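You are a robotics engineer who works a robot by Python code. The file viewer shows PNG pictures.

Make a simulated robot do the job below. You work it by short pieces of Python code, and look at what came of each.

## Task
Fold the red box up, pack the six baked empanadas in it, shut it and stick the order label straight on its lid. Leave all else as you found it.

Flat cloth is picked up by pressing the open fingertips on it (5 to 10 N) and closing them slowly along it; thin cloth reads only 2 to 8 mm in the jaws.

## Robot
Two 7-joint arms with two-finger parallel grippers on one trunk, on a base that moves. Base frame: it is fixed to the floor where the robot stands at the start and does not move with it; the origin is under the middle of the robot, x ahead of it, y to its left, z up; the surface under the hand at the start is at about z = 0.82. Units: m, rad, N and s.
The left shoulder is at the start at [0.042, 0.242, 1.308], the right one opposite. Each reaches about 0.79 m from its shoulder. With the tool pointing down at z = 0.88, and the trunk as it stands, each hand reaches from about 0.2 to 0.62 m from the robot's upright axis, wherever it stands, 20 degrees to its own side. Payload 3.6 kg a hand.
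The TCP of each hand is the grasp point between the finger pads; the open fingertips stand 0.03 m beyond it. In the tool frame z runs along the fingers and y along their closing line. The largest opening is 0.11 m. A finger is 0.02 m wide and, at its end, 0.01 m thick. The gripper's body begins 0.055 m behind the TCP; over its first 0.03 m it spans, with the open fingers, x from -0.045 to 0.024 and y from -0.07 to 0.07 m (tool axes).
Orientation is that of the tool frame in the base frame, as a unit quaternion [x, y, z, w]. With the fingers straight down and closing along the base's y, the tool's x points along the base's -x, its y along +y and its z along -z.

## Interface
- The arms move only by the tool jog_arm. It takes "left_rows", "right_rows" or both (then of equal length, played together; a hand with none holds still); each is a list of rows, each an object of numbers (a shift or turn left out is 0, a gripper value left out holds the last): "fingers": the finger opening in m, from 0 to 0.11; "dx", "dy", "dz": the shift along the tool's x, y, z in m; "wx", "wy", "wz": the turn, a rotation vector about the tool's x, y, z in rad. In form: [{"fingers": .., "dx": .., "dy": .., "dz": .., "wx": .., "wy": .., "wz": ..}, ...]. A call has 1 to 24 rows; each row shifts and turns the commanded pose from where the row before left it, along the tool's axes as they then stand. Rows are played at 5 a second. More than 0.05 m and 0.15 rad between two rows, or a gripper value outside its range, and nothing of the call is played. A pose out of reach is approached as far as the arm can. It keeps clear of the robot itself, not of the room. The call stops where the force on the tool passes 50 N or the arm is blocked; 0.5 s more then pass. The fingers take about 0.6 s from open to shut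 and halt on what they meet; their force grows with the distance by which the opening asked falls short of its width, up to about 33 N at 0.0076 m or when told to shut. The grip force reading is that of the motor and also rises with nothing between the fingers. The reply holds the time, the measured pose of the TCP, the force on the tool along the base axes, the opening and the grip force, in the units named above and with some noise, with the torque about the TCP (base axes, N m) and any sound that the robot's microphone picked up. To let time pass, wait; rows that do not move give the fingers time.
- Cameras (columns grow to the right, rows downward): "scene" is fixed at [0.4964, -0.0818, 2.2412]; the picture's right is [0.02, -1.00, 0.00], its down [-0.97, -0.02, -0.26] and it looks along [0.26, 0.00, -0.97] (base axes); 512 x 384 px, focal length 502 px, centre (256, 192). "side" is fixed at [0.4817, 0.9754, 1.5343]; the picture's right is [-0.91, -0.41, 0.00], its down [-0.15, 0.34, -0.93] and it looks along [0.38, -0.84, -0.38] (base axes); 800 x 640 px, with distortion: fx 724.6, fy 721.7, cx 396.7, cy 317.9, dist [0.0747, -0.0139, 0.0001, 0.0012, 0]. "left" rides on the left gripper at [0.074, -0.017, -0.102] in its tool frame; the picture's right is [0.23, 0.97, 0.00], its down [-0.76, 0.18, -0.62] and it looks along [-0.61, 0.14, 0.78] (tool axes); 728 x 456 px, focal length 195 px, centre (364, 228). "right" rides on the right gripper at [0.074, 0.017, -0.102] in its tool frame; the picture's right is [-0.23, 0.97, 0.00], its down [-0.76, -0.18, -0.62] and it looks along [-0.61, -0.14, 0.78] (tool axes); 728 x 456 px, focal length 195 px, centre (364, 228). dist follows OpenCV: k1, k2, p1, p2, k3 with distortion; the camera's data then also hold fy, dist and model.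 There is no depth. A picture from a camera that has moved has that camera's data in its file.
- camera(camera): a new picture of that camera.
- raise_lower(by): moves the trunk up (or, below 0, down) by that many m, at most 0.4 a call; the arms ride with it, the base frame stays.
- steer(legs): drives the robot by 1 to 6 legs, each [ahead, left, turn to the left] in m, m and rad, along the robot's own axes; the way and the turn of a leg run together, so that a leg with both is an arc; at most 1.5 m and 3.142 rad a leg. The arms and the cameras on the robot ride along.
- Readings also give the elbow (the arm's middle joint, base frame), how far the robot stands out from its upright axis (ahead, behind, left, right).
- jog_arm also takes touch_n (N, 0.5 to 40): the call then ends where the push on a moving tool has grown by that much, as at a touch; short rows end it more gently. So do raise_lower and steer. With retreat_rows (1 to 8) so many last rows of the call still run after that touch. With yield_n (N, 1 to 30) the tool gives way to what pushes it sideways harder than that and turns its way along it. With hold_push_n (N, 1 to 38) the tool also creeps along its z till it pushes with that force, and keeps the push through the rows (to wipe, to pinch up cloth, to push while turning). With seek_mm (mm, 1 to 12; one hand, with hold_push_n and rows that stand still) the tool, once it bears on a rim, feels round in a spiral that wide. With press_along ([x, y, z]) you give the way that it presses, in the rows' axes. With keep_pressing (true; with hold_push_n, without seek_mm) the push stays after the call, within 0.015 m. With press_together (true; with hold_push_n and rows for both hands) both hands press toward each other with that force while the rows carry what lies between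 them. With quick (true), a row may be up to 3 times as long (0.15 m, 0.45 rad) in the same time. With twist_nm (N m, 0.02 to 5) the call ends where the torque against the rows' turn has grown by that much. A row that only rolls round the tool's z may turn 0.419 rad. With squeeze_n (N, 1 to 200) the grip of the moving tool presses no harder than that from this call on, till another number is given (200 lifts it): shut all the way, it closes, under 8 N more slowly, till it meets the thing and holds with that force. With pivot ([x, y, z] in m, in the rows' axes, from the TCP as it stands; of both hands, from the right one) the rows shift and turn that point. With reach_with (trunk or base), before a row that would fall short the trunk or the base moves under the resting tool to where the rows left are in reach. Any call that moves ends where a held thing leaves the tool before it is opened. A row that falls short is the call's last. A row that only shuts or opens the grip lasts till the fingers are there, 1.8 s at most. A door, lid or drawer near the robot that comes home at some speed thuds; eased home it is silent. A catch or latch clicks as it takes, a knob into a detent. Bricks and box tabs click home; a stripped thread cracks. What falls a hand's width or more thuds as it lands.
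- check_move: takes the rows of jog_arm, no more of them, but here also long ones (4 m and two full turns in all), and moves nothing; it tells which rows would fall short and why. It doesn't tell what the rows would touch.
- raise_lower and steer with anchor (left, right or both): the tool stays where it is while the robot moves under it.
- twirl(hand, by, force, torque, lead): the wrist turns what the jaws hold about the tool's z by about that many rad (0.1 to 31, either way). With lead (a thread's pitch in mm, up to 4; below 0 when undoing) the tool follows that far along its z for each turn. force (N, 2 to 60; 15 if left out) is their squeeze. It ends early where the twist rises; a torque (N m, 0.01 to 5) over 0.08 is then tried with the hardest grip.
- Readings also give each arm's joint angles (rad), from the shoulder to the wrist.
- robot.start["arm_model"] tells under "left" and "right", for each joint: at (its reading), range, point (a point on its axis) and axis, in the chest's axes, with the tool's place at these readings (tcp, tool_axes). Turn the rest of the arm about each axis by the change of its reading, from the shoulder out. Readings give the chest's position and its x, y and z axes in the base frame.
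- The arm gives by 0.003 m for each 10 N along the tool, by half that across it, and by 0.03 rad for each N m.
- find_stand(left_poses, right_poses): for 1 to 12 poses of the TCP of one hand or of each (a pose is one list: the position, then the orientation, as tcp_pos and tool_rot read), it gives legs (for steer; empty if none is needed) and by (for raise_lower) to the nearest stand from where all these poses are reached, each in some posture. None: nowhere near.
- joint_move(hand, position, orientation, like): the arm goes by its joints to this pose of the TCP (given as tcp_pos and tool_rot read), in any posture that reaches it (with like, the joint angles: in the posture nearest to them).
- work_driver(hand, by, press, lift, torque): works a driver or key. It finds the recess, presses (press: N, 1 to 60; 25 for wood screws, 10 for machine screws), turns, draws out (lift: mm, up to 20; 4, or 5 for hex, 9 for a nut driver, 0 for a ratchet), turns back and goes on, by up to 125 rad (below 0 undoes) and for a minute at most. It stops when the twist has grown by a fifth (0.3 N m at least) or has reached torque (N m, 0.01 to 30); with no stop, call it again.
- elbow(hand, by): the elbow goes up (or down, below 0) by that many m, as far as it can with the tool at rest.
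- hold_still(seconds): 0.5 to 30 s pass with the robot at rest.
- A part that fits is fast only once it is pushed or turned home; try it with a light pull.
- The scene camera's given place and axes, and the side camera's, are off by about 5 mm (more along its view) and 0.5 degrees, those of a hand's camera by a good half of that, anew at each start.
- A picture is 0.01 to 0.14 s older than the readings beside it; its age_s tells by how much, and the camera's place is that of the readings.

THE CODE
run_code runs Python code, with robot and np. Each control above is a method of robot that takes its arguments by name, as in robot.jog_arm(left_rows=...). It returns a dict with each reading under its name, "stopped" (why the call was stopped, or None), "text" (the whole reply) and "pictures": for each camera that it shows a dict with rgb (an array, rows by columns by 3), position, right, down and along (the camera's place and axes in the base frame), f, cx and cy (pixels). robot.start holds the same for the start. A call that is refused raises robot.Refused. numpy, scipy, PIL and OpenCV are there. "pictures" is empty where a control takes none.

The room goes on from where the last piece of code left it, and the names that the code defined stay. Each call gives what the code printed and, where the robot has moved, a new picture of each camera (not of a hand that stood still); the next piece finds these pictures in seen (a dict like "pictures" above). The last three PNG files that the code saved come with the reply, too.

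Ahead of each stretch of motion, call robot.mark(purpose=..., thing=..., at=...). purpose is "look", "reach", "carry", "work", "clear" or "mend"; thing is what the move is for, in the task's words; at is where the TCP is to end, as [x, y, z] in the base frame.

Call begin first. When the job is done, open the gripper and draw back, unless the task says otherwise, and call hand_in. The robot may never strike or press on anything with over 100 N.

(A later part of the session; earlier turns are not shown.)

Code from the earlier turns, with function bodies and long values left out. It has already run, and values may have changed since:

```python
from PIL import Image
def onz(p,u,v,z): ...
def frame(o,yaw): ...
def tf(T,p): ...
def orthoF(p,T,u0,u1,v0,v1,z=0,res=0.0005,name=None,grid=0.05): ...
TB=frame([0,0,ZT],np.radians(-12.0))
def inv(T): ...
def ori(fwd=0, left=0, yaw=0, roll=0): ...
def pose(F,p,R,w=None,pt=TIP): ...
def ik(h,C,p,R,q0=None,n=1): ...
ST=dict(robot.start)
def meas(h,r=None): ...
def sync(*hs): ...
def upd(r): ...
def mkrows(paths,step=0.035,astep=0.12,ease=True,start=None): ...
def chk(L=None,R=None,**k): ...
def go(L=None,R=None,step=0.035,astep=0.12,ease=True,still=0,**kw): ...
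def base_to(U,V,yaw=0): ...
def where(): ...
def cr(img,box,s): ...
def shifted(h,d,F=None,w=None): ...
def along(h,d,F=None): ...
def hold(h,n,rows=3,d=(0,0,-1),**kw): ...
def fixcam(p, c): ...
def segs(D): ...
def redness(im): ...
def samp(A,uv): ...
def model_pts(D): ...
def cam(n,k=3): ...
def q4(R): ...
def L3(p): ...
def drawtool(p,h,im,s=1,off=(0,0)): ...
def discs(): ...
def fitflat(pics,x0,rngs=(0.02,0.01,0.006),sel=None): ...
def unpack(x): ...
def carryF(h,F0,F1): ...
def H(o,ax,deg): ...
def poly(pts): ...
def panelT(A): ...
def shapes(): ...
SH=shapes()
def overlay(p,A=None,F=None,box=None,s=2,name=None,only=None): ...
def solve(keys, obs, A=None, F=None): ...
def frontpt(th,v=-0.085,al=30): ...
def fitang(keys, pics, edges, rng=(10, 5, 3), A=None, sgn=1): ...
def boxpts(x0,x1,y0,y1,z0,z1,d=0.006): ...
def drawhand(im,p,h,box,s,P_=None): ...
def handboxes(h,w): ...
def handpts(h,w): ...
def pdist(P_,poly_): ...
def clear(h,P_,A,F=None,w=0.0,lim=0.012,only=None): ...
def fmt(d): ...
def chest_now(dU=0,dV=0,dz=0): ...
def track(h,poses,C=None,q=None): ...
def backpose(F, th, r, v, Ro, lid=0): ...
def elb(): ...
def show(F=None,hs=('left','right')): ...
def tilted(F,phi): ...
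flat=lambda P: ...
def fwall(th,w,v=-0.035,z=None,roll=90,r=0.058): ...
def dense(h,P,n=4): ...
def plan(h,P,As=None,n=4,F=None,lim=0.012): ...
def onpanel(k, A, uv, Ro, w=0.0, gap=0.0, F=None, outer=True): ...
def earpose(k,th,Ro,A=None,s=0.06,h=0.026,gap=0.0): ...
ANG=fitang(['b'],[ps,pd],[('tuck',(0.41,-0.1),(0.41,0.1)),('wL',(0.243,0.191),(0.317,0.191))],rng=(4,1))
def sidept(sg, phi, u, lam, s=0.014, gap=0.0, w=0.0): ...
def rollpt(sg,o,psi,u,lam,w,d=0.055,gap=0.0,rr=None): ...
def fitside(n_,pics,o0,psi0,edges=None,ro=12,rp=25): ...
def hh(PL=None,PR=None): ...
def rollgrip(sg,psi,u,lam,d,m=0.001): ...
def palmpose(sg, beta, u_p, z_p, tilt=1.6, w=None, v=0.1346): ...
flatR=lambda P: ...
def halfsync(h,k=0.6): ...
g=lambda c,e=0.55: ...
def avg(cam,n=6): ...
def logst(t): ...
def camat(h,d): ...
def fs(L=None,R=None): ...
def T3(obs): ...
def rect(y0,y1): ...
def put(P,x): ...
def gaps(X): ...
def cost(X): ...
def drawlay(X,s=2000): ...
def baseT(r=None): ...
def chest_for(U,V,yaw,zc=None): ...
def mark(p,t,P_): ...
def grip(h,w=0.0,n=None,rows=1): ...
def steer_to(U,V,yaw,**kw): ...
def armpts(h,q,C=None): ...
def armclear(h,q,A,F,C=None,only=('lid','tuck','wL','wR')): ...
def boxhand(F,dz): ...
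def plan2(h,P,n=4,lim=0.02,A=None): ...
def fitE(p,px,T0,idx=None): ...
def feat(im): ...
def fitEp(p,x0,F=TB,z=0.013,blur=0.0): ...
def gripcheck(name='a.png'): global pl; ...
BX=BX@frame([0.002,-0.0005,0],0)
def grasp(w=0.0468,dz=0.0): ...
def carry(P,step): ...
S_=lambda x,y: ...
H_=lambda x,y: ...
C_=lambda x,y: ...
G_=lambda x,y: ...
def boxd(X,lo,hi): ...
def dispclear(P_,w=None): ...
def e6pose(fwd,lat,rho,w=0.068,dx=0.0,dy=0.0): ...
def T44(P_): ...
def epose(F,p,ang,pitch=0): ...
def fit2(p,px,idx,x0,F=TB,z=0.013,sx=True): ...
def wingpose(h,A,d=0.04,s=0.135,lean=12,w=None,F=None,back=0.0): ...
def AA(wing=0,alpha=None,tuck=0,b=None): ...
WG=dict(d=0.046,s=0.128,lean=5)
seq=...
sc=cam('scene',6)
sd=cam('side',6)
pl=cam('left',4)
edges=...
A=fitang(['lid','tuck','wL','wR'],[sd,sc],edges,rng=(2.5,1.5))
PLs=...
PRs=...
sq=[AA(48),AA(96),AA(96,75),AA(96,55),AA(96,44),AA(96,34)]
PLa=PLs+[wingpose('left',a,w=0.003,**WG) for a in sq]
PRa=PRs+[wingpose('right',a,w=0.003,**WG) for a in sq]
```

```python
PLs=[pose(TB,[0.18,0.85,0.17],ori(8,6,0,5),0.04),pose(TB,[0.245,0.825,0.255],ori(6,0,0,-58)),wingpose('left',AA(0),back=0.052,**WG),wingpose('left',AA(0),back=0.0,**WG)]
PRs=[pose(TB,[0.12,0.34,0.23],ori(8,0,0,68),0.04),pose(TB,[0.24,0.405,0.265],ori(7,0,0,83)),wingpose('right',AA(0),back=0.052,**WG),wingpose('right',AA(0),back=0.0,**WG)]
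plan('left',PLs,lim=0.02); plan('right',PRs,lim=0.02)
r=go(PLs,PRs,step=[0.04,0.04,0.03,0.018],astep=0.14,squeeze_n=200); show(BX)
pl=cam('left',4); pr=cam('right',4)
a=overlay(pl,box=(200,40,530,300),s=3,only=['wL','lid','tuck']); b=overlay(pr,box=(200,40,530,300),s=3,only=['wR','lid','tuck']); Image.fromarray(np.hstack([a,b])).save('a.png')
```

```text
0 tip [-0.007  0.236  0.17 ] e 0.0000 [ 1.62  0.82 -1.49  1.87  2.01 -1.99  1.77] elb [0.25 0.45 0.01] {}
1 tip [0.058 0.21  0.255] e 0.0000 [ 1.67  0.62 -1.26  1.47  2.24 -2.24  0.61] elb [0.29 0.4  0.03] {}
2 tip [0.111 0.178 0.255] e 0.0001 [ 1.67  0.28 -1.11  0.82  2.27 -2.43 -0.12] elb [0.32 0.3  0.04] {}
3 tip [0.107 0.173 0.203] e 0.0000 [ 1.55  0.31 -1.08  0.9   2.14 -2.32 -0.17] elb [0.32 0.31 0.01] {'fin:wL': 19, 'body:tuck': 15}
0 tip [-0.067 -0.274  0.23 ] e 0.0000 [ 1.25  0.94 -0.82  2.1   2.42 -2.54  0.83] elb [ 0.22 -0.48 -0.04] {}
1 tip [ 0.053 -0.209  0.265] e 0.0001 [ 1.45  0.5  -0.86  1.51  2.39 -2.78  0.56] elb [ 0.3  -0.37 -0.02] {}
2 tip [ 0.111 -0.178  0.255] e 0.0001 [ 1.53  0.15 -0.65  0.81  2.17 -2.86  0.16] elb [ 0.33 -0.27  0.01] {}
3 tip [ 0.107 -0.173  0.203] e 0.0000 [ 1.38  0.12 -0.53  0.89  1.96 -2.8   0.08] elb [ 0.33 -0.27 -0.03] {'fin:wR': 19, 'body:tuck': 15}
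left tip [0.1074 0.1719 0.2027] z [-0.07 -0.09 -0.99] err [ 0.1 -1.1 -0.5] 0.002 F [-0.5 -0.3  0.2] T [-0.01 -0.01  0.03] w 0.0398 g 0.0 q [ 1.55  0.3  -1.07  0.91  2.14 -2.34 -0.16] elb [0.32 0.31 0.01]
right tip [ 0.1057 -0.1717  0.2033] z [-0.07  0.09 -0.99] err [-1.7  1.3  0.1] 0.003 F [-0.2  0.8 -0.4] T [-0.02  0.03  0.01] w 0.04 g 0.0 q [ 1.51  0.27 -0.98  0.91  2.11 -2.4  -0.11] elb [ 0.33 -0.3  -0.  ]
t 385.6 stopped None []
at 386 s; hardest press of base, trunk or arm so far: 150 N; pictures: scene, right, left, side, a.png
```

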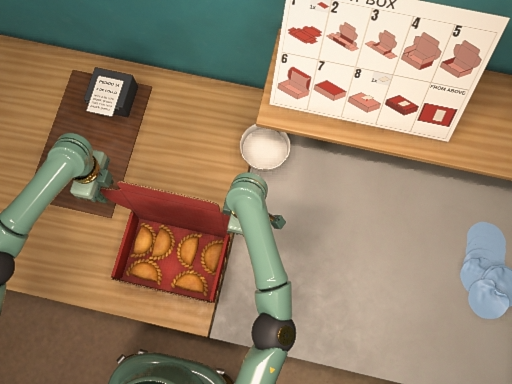

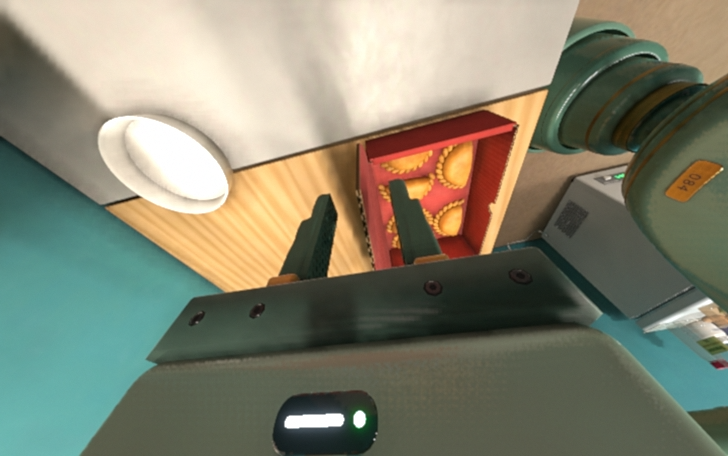

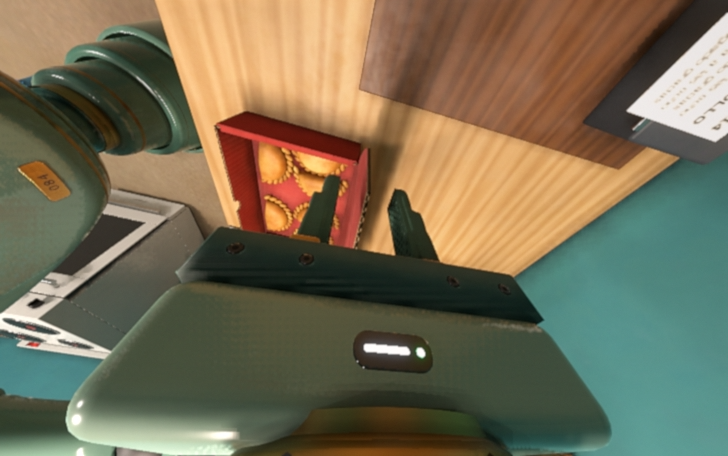

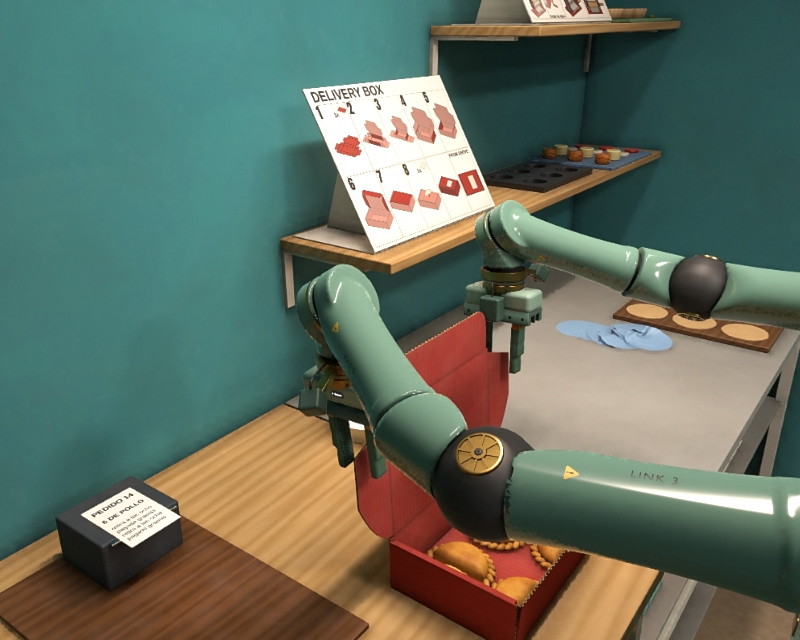

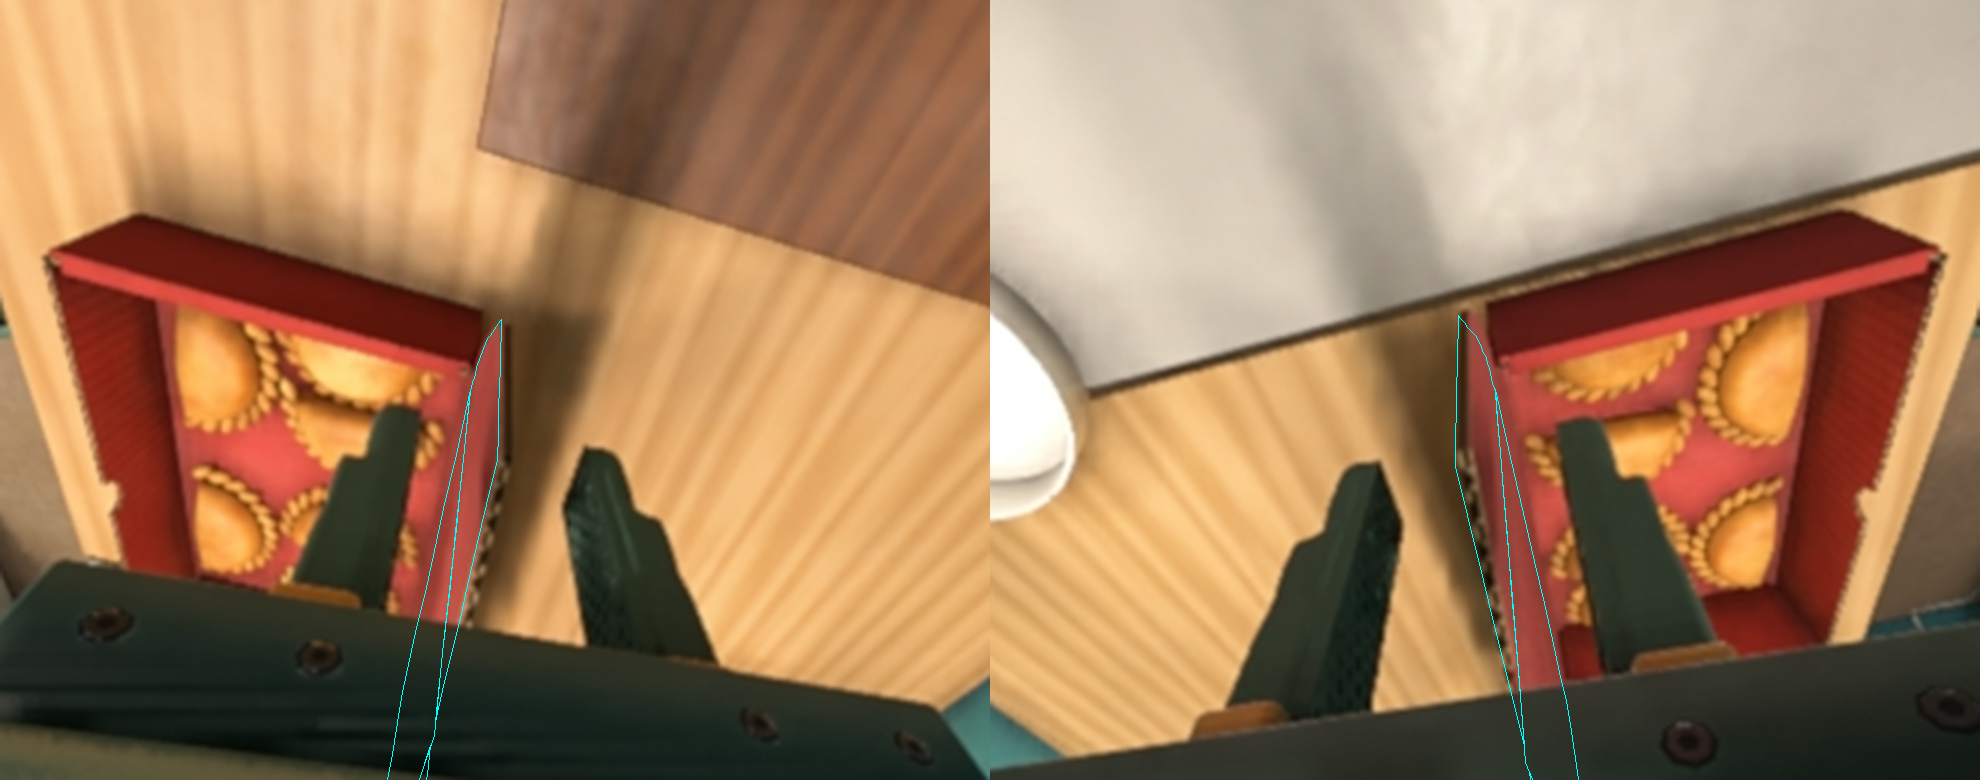

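```python
def grip2(w,rows=1,**kw): return upd(robot.jog_arm(left_rows=[{'fingers':float(w)}]+[{'dx':0.0}]*(rows-1),right_rows=[{'fingers':float(w)}]+[{'dx':0.0}]*(rows-1),**kw))
mark('work','lid wings of the red box',wingpose('left',AA(96),**WG))
r=grip2(0.0,2); show(BX)
sq=[AA(a) for a in np.arange(6,49,6)]
r=go([wingpose('left',a,**WG) for a in sq],[wingpose('right',a,**WG) for a in sq],astep=0.11,step=0.02); show(BX)
pl=cam('left',4); pr=cam('right',4); A=AA(48)
a=overlay(pl,A,box=(200,40,530,300),s=3,only=['wL','lid','oL','b']); b=overlay(pr,A,box=(200,40,530,300),s=3,only=['wR','lid','oR','b']); Image.fromarray(np.hstack([a,b])).save('a.png')
```

```text
left tip [0.1077 0.1733 0.2025] z [-0.07 -0.09 -0.99] err [ 0.4  0.3 -0.7] 0.002 F [-1.3  0.8 -0.4] T [-0.01 -0.   -0.05] w 0.0023 g 33.2 q [ 1.55  0.31 -1.07  0.91  2.15 -2.34 -0.16] elb [0.33 0.31 0.01]
right tip [ 0.1055 -0.1721  0.2035] z [-0.07  0.09 -0.99] err [-1.8  0.9  0.3] 0.002 F [ 2.  -0.3  0.7] T [ 0.01  0.03 -0.1 ] w 0.0021 g 32.6 q [ 1.51  0.27 -0.98  0.91  2.11 -2.41 -0.11] elb [ 0.33 -0.3  -0.  ]
t 386.3 stopped None []
left tip [0.0723 0.1582 0.2053] z [-0.   -0.06 -1.  ] err [-0.5 -0.6 -0.1] 0.007 F [-0.3 -3.1  3. ] T [ 0.01  0.   -0.33] w 0.0022 g 33.2 q [ 1.6   0.46 -1.29  1.27  2.21 -2.15  0.8 ] elb [0.31 0.35 0.02]
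right tip [ 0.0717 -0.1583  0.205 ] z [-0.    0.06 -1.  ] err [-1.1  0.5 -0.5] 0.005 F [-0.6  1.4 -1. ] T [-0.01  0.07  0.23] w 0.0021 g 33.1 q [ 1.54  0.42 -1.18  1.26  2.18 -2.25  0.87] elb [ 0.32 -0.35  0.  ]
t 388.6 stopped None []
at 389 s; hardest press of base, trunk or arm so far: 150 N; pictures: scene, right, left, side, a.png
```

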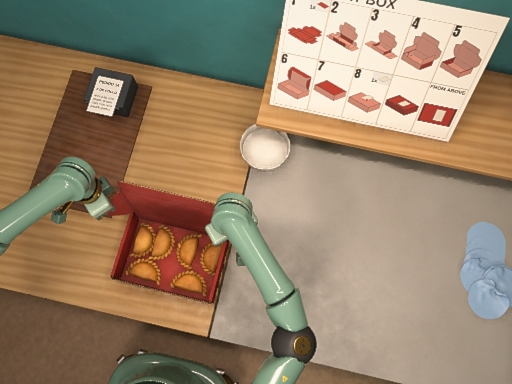

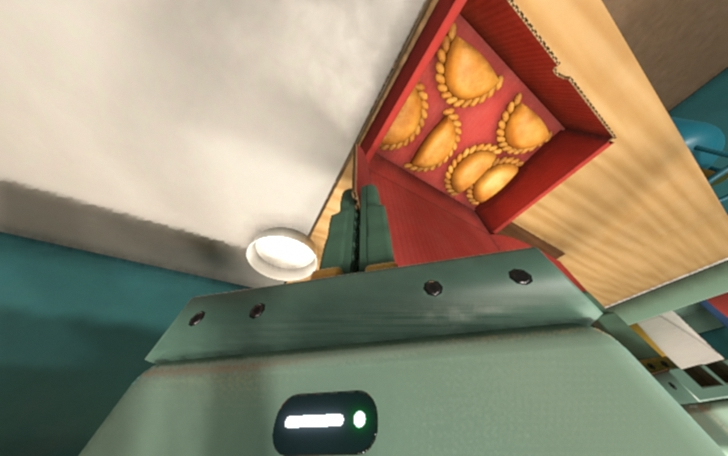

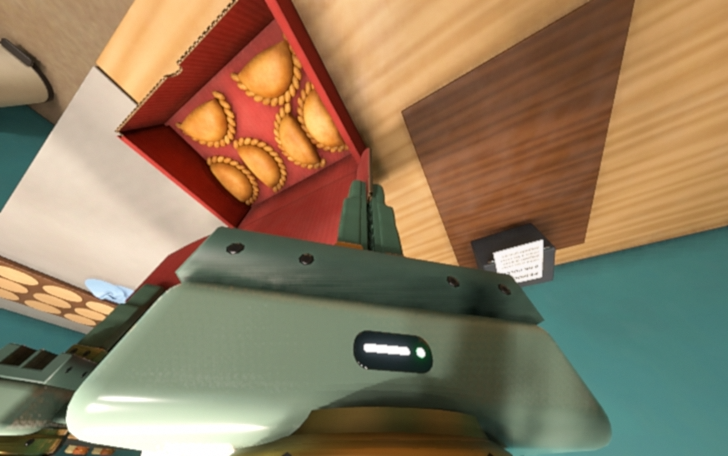

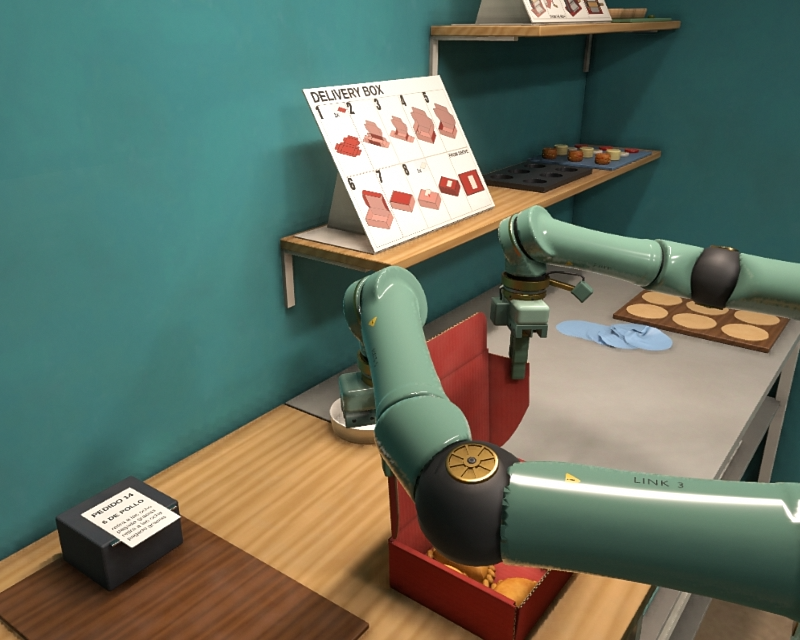

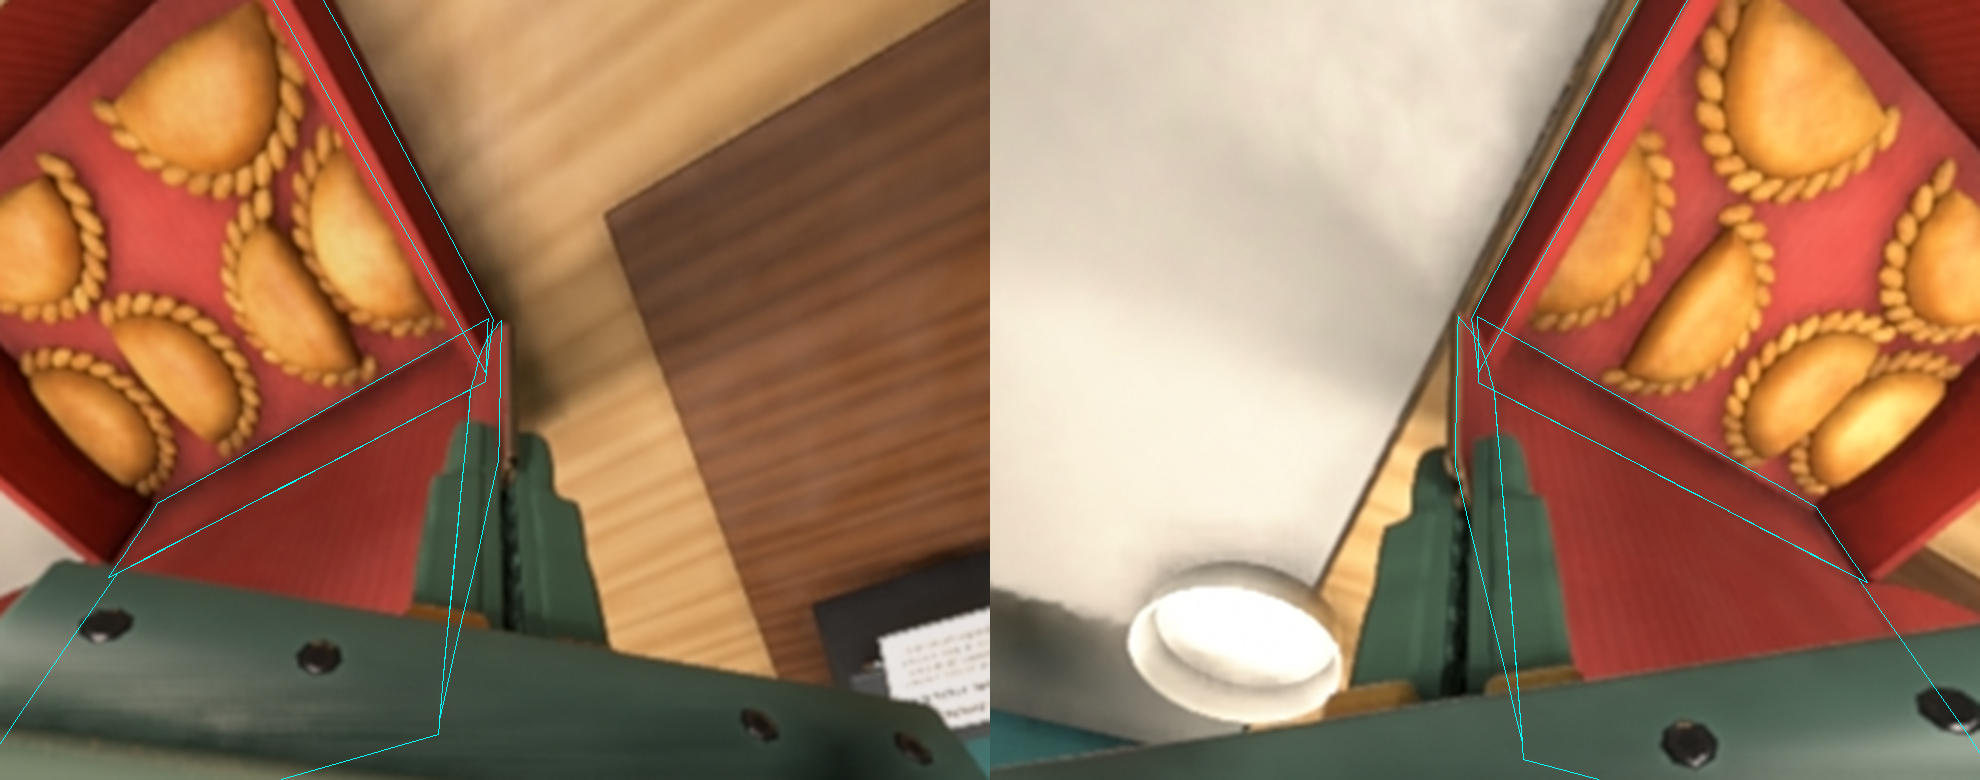

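```python
sq=[AA(a) for a in np.arange(54,97,6)]
r=go([wingpose('left',a,**WG) for a in sq],[wingpose('right',a,**WG) for a in sq],astep=0.11,step=0.02); show(BX)
if not r['stopped'] and max(np.abs(ST['left_ft_force']).max(),np.abs(ST['right_ft_force']).max())<15:
    FL=BX@frame([0,0,0.0005],0); sq=[AA(96,al,b=85+min(2,(94-al)/8)) for al in np.arange(90,65,-4)]
    mark('work','lid of the red box',wingpose('left',AA(96,34,b=87),**WG))
    r=go([wingpose('left',a,F=FL,**WG) for a in sq],[wingpose('right',a,F=FL,**WG) for a in sq],astep=0.07,step=0.02); show(BX)
A=sq[-1]; pl=cam('left',4); pr=cam('right',4)
a=overlay(pl,A,box=(230,0,530,260),s=3,only=['wL','lid','oL','iL','b']); b=overlay(pr,A,box=(200,0,500,260),s=3,only=['wR','lid','oR','iR','b']); Image.fromarray(np.hstack([a,b])).save('a.png')
```

```text
left tip [0.0607 0.1223 0.206 ] z [ 0.02  0.01 -1.  ] err [ 0.6 -1.3 -0.3] 0.005 F [ 0.  -1.1  1.5] T [ 0.02  0.04 -0.16] w 0.0022 g 32.7 q [ 1.71  0.4  -1.49  1.31  2.23 -2.04  1.7 ] elb [0.31 0.34 0.04]
right tip [ 0.0613 -0.1209  0.2057] z [ 0.02 -0.01 -1.  ] err [ 1.3  2.5 -0.6] 0.007 F [ 0.2  1.  -2.7] T [-0.02 -0.16  0.14] w 0.0021 g 33.4 q [ 1.68  0.37 -1.43  1.3   2.21 -2.09  1.73] elb [ 0.32 -0.33  0.04]
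t 391.1 stopped None []
left tip [0.0009 0.1236 0.1749] z [ 0.48  0.01 -0.88] err [0.1 0.1 0.5] 0.005 F [ 0.1 -3.2 -0.2] T [ 0.05  0.08 -0.25] w 0.0022 g 32.7 q [ 1.61  0.65 -1.56  2.08  1.57 -1.83  2.12] elb [0.29 0.41 0.01]
right tip [ 0.0005 -0.1218  0.177 ] z [ 0.48 -0.01 -0.88] err [-0.2  1.8  2.6] 0.009 F [1.8 4.1 0.4] T [-0.39  0.04  0.2 ] w 0.0021 g 33.0 q [ 1.54  0.61 -1.48  2.07  1.58 -1.92  2.14] elb [ 0.29 -0.4  -0.  ]
t 393.1 stopped None []
at 393 s; hardest press of base, trunk or arm so far: 150 N; pictures: scene, right, left, side, a.png
```

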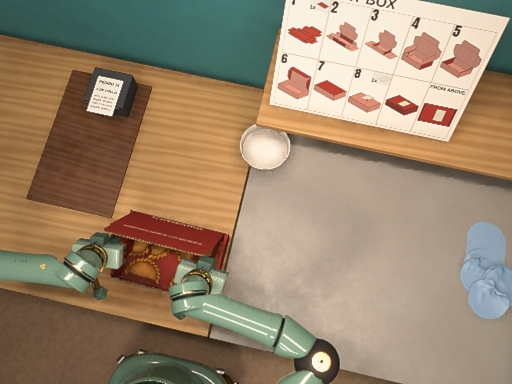

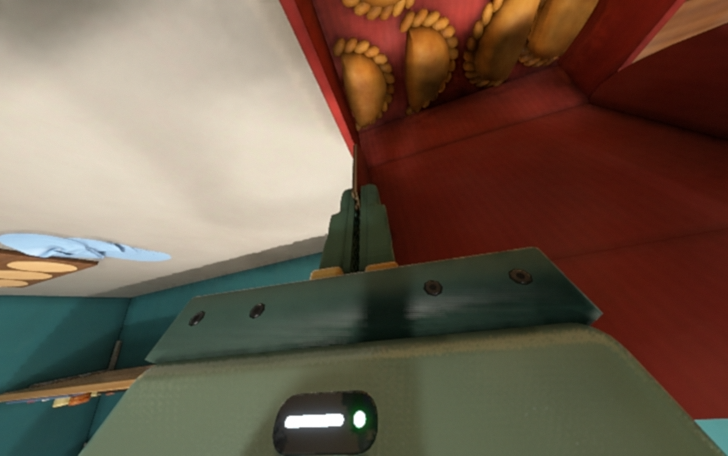

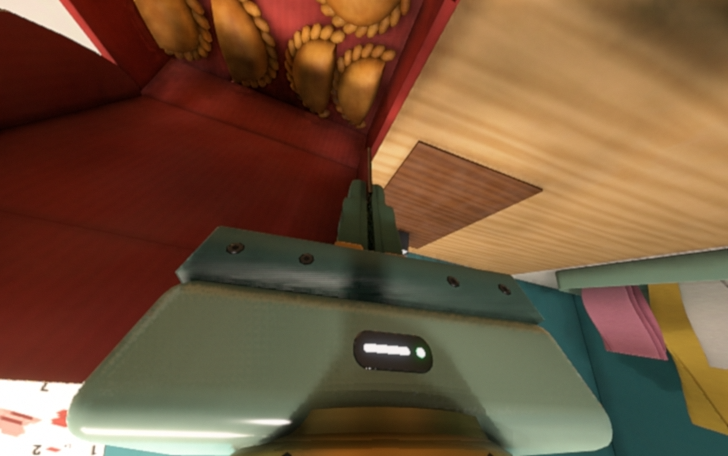

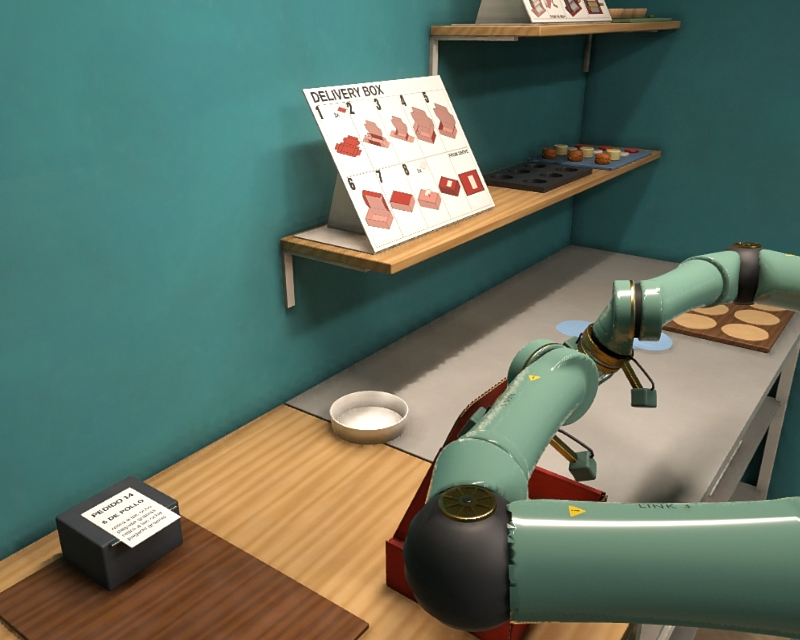

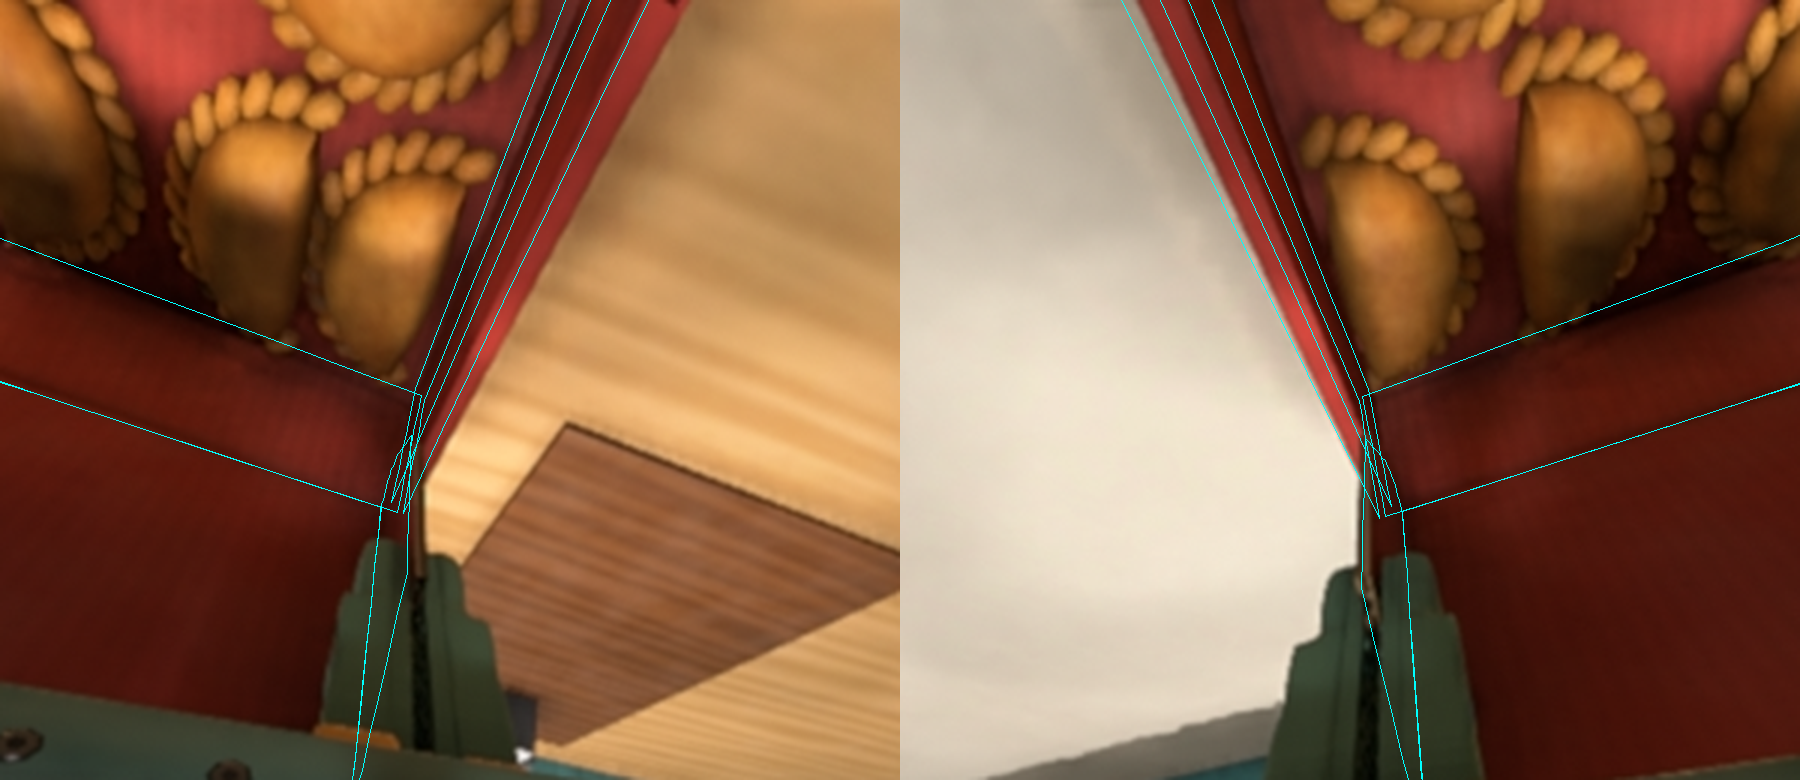

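```python
def wp(h,a):
    P_=wingpose(h,a,F=FL,**WG); return (P_[0]+(BX[:3,:3]@np.array([0,-0.0005,-0.0015]) if h=='right' else 0),P_[1],None)
sq=[AA(96,al,b=87) for al in (62,58,54,50)]
r=go([wp('left',a) for a in sq],[wp('right',a) for a in sq],astep=0.06,step=0.02); show(BX)
A=sq[-1]; pl=cam('left',4); pr=cam('right',4)
gm=lambda im,e=0.6:(255*(im/255.)**e).astype(np.uint8)
Image.fromarray(np.hstack([gm(cr(pl['rgb'],(300,30,460,230),5)),gm(cr(pr['rgb'],(270,30,430,230),5))])).save('a.png')
```

```text
left tip [-0.0219  0.1234  0.1439] z [ 0.71  0.01 -0.71] err [ 0.7 -0.1 -0.9] 0.007 F [-0.8 -2.7 -1.7] T [ 0.19 -0.19 -0.19] w 0.0021 g 33.0 q [ 1.46  0.68 -1.69  2.3   1.1  -1.92  2.39] elb [ 0.28  0.42 -0.03]
right tip [-0.0227 -0.1216  0.147 ] z [ 0.71 -0.01 -0.71] err [-0.1  2.5  3.7] 0.009 F [2.5 4.2 3.3] T [-0.32  0.07  0.08] w 0.0021 g 32.7 q [ 1.4   0.64 -1.61  2.28  1.12 -1.99  2.38] elb [ 0.28 -0.41 -0.05]
t 394.7 stopped None []
at 395 s; hardest press of base, trunk or arm so far: 150 N; pictures: scene, right, left, side, a.png
```

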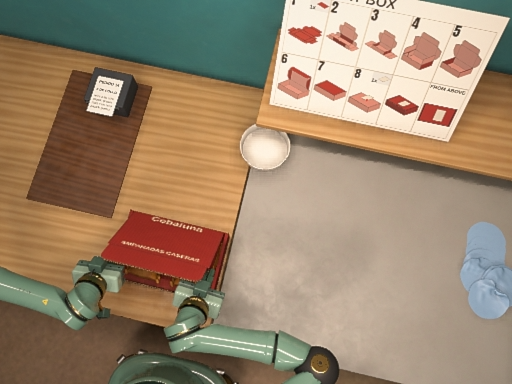

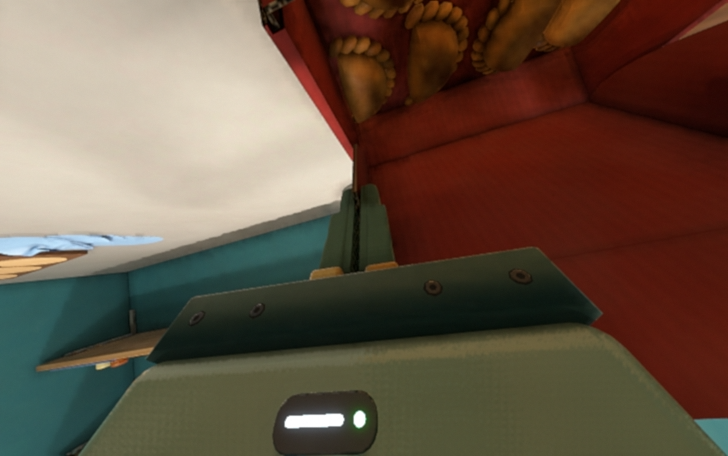

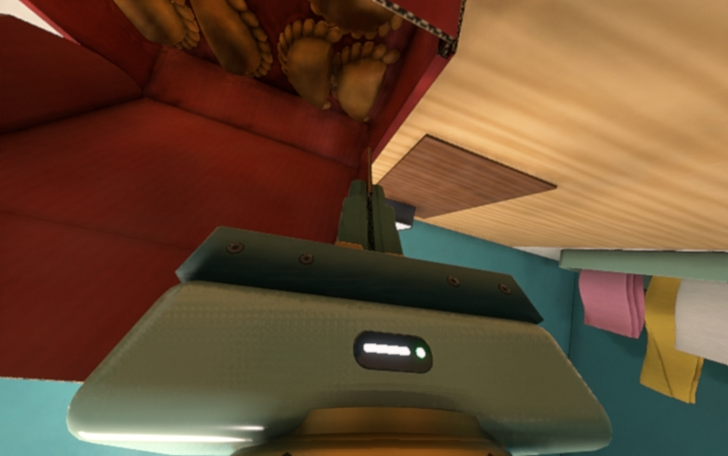

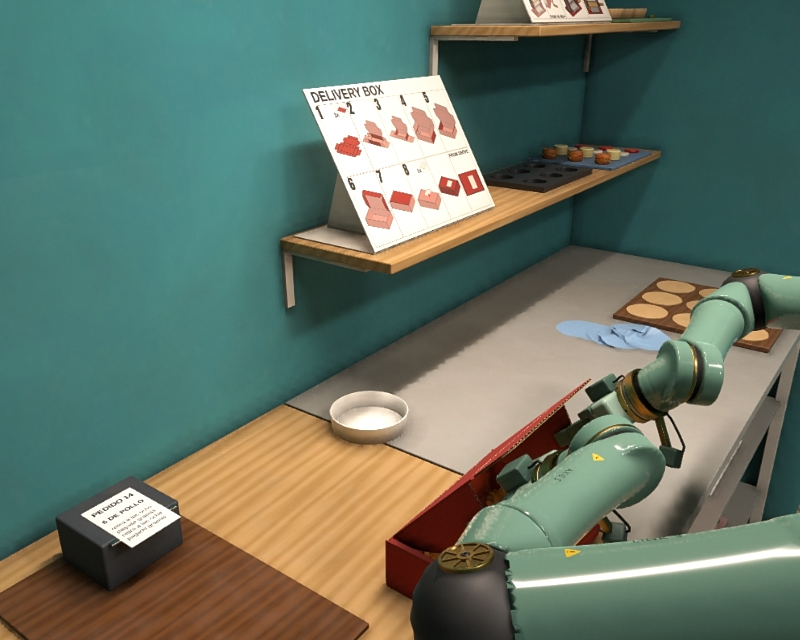

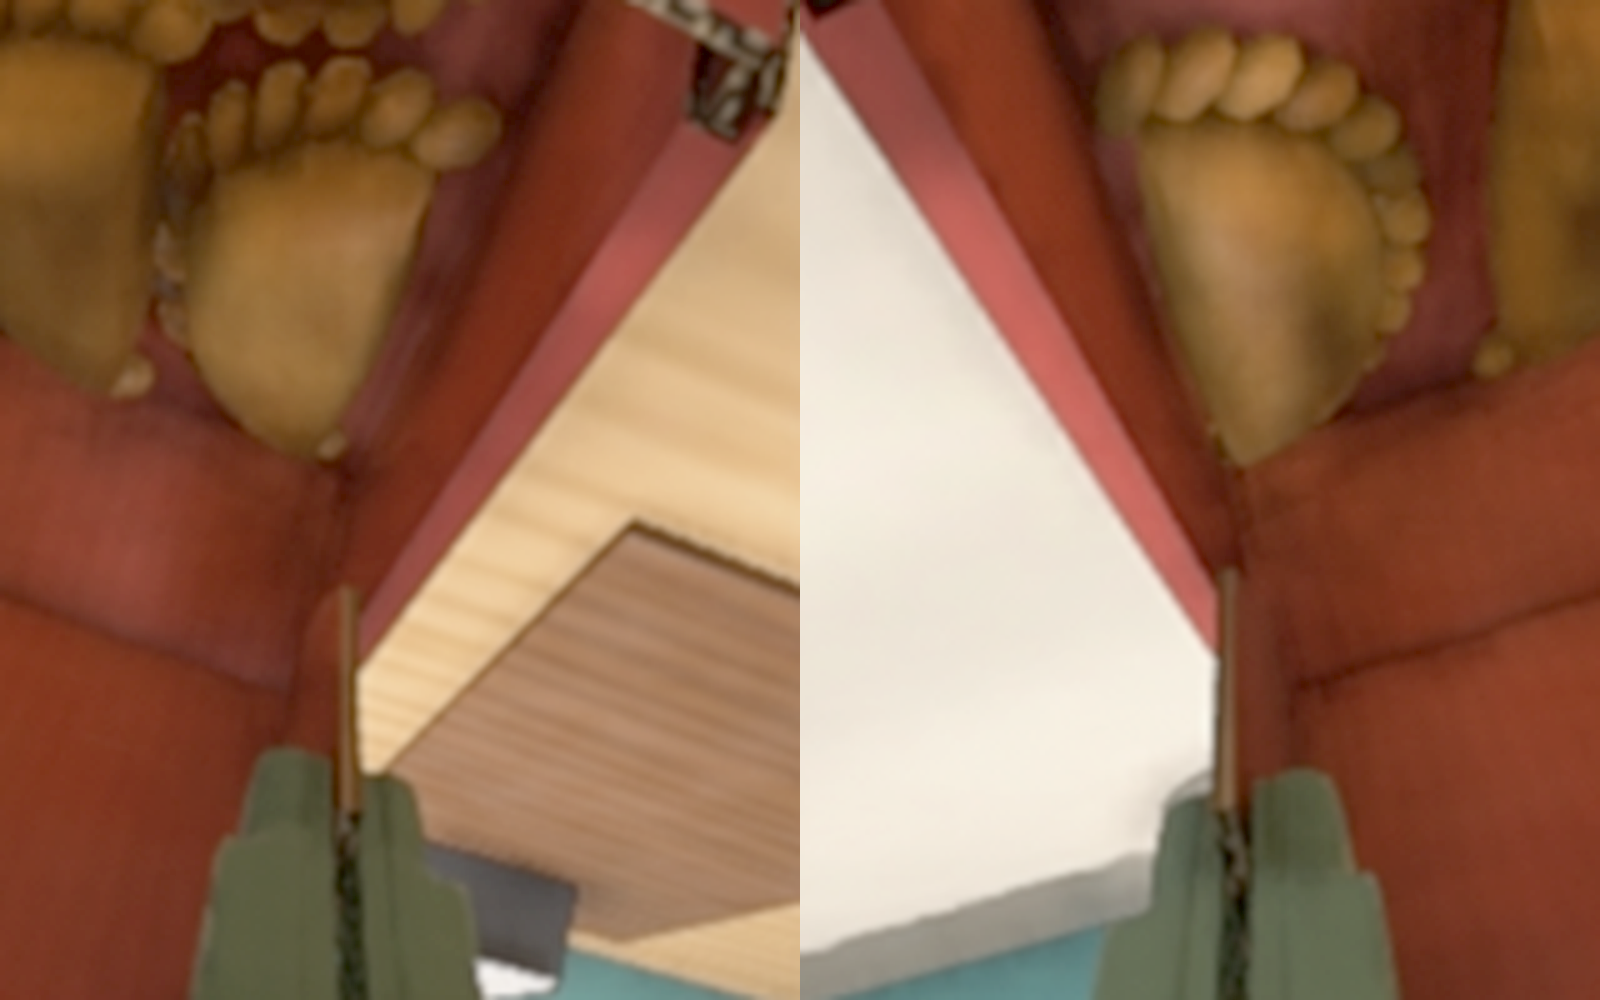

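```python
def bp(p,o,pts,z=0.076,s=5): return np.round([tf(inv(BX),onz(p,o[0]+x/s,o[1]+y/s,0.82+z))[:2] for x,y in pts],4)
print('R inner',bp(pr,(270,30),[(85,0),(250,295),(418,590)]).tolist()); print('R outer',bp(pr,(270,30),[(0,40),(210,350),(418,655)]).tolist())
print('L inner',bp(pl,(300,30),[(690,115),(520,370),(360,610)]).tolist()); print('L outer',bp(pl,(300,30),[(775,110),(560,400),(360,668)]).tolist())
for h in ('left','right'):
    p_,Rm=meas(h); Tn=inv(wingpose(h,A,**WG) and T44(wingpose(h,A,**WG)))@BX@panelT(A)['wL' if h=='left' else 'wR']; W=tf(inv(BX)@T44((p_,Rm))@Tn,SH['wL' if h=='left' else 'wR']*[1,1,0]); print(h,np.round(W,4).tolist())
sc=cam('scene',6); orthoF(sc,BX,-0.13,0.13,-0.17,0.17,z=0.076,res=0.0004,name='a.png',grid=0.02)
```

```text
R inner [[-0.0822, -0.1276], [-0.0462, -0.128], [0.034, -0.1284]]
R outer [[-0.0824, -0.1368], [-0.0408, -0.1367], [0.061, -0.1364]]
L inner [[-0.0821, 0.1362], [-0.0419, 0.1351], [0.0376, 0.1328]]
L outer [[-0.0861, 0.1437], [-0.0396, 0.1428], [0.0645, 0.1405]]
left [[0.0942, 0.129, 0.0769], [0.0731, 0.1271, 0.071], [0.0473, 0.1255, 0.0754], [-0.0039, 0.123, 0.095], [-0.0516, 0.1231, 0.1516], [-0.0173, 0.1295, 0.2092]]
right [[0.0933, -0.1275, 0.0799], [0.0723, -0.1256, 0.074], [0.0465, -0.124, 0.0784], [-0.0048, -0.1214, 0.0981], [-0.0524, -0.1213, 0.1547], [-0.018, -0.1274, 0.2123]]
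at 395 s; hardest press of base, trunk or arm so far: 150 N; pictures: a.png
```

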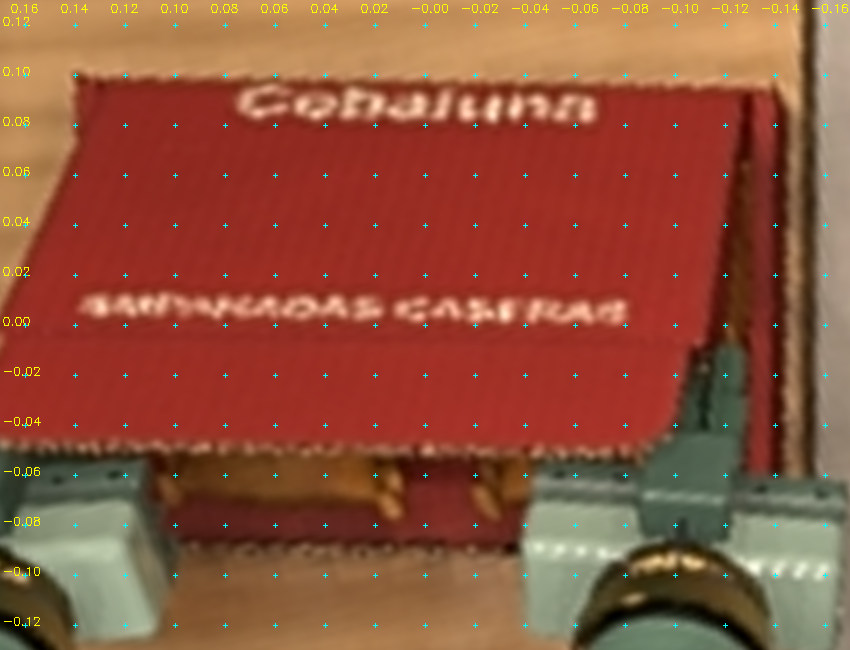

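```python
sq=[AA(96,al,b=87) for al in (46,42,38,34)]
r=go([wp('left',a) for a in sq],[wp('right',a) for a in sq],astep=0.06,step=0.02); show(BX)
A=sq[-1]; pl=cam('left',4); pr=cam('right',4)
Image.fromarray(np.hstack([gm(cr(pl['rgb'],(300,30,460,230),5)),gm(cr(pr['rgb'],(270,30,430,230),5))])).save('a.png')
```

```text
left tip [-0.0368  0.1229  0.1102] z [ 0.88  0.01 -0.48] err [ 0.1 -0.6  0.3] 0.01 F [-0.9 -4.5 -2.3] T [ 0.23 -0.29 -0.16] w 0.002 g 33.4 q [ 1.27  0.65 -1.86  2.3   0.59 -2.05  2.58] elb [ 0.27  0.41 -0.09]
right tip [-0.0374 -0.1227  0.1122] z [ 0.88 -0.01 -0.48] err [-0.4  1.4  3.9] 0.008 F [1.7 4.5 4.7] T [-0.31  0.08  0.06] w 0.0021 g 32.9 q [ 1.21  0.63 -1.79  2.3   0.6  -2.08  2.53] elb [ 0.27 -0.4  -0.1 ]
t 396.2 stopped None []
at 396 s; hardest press of base, trunk or arm so far: 150 N; pictures: scene, right, left, side, a.png
```

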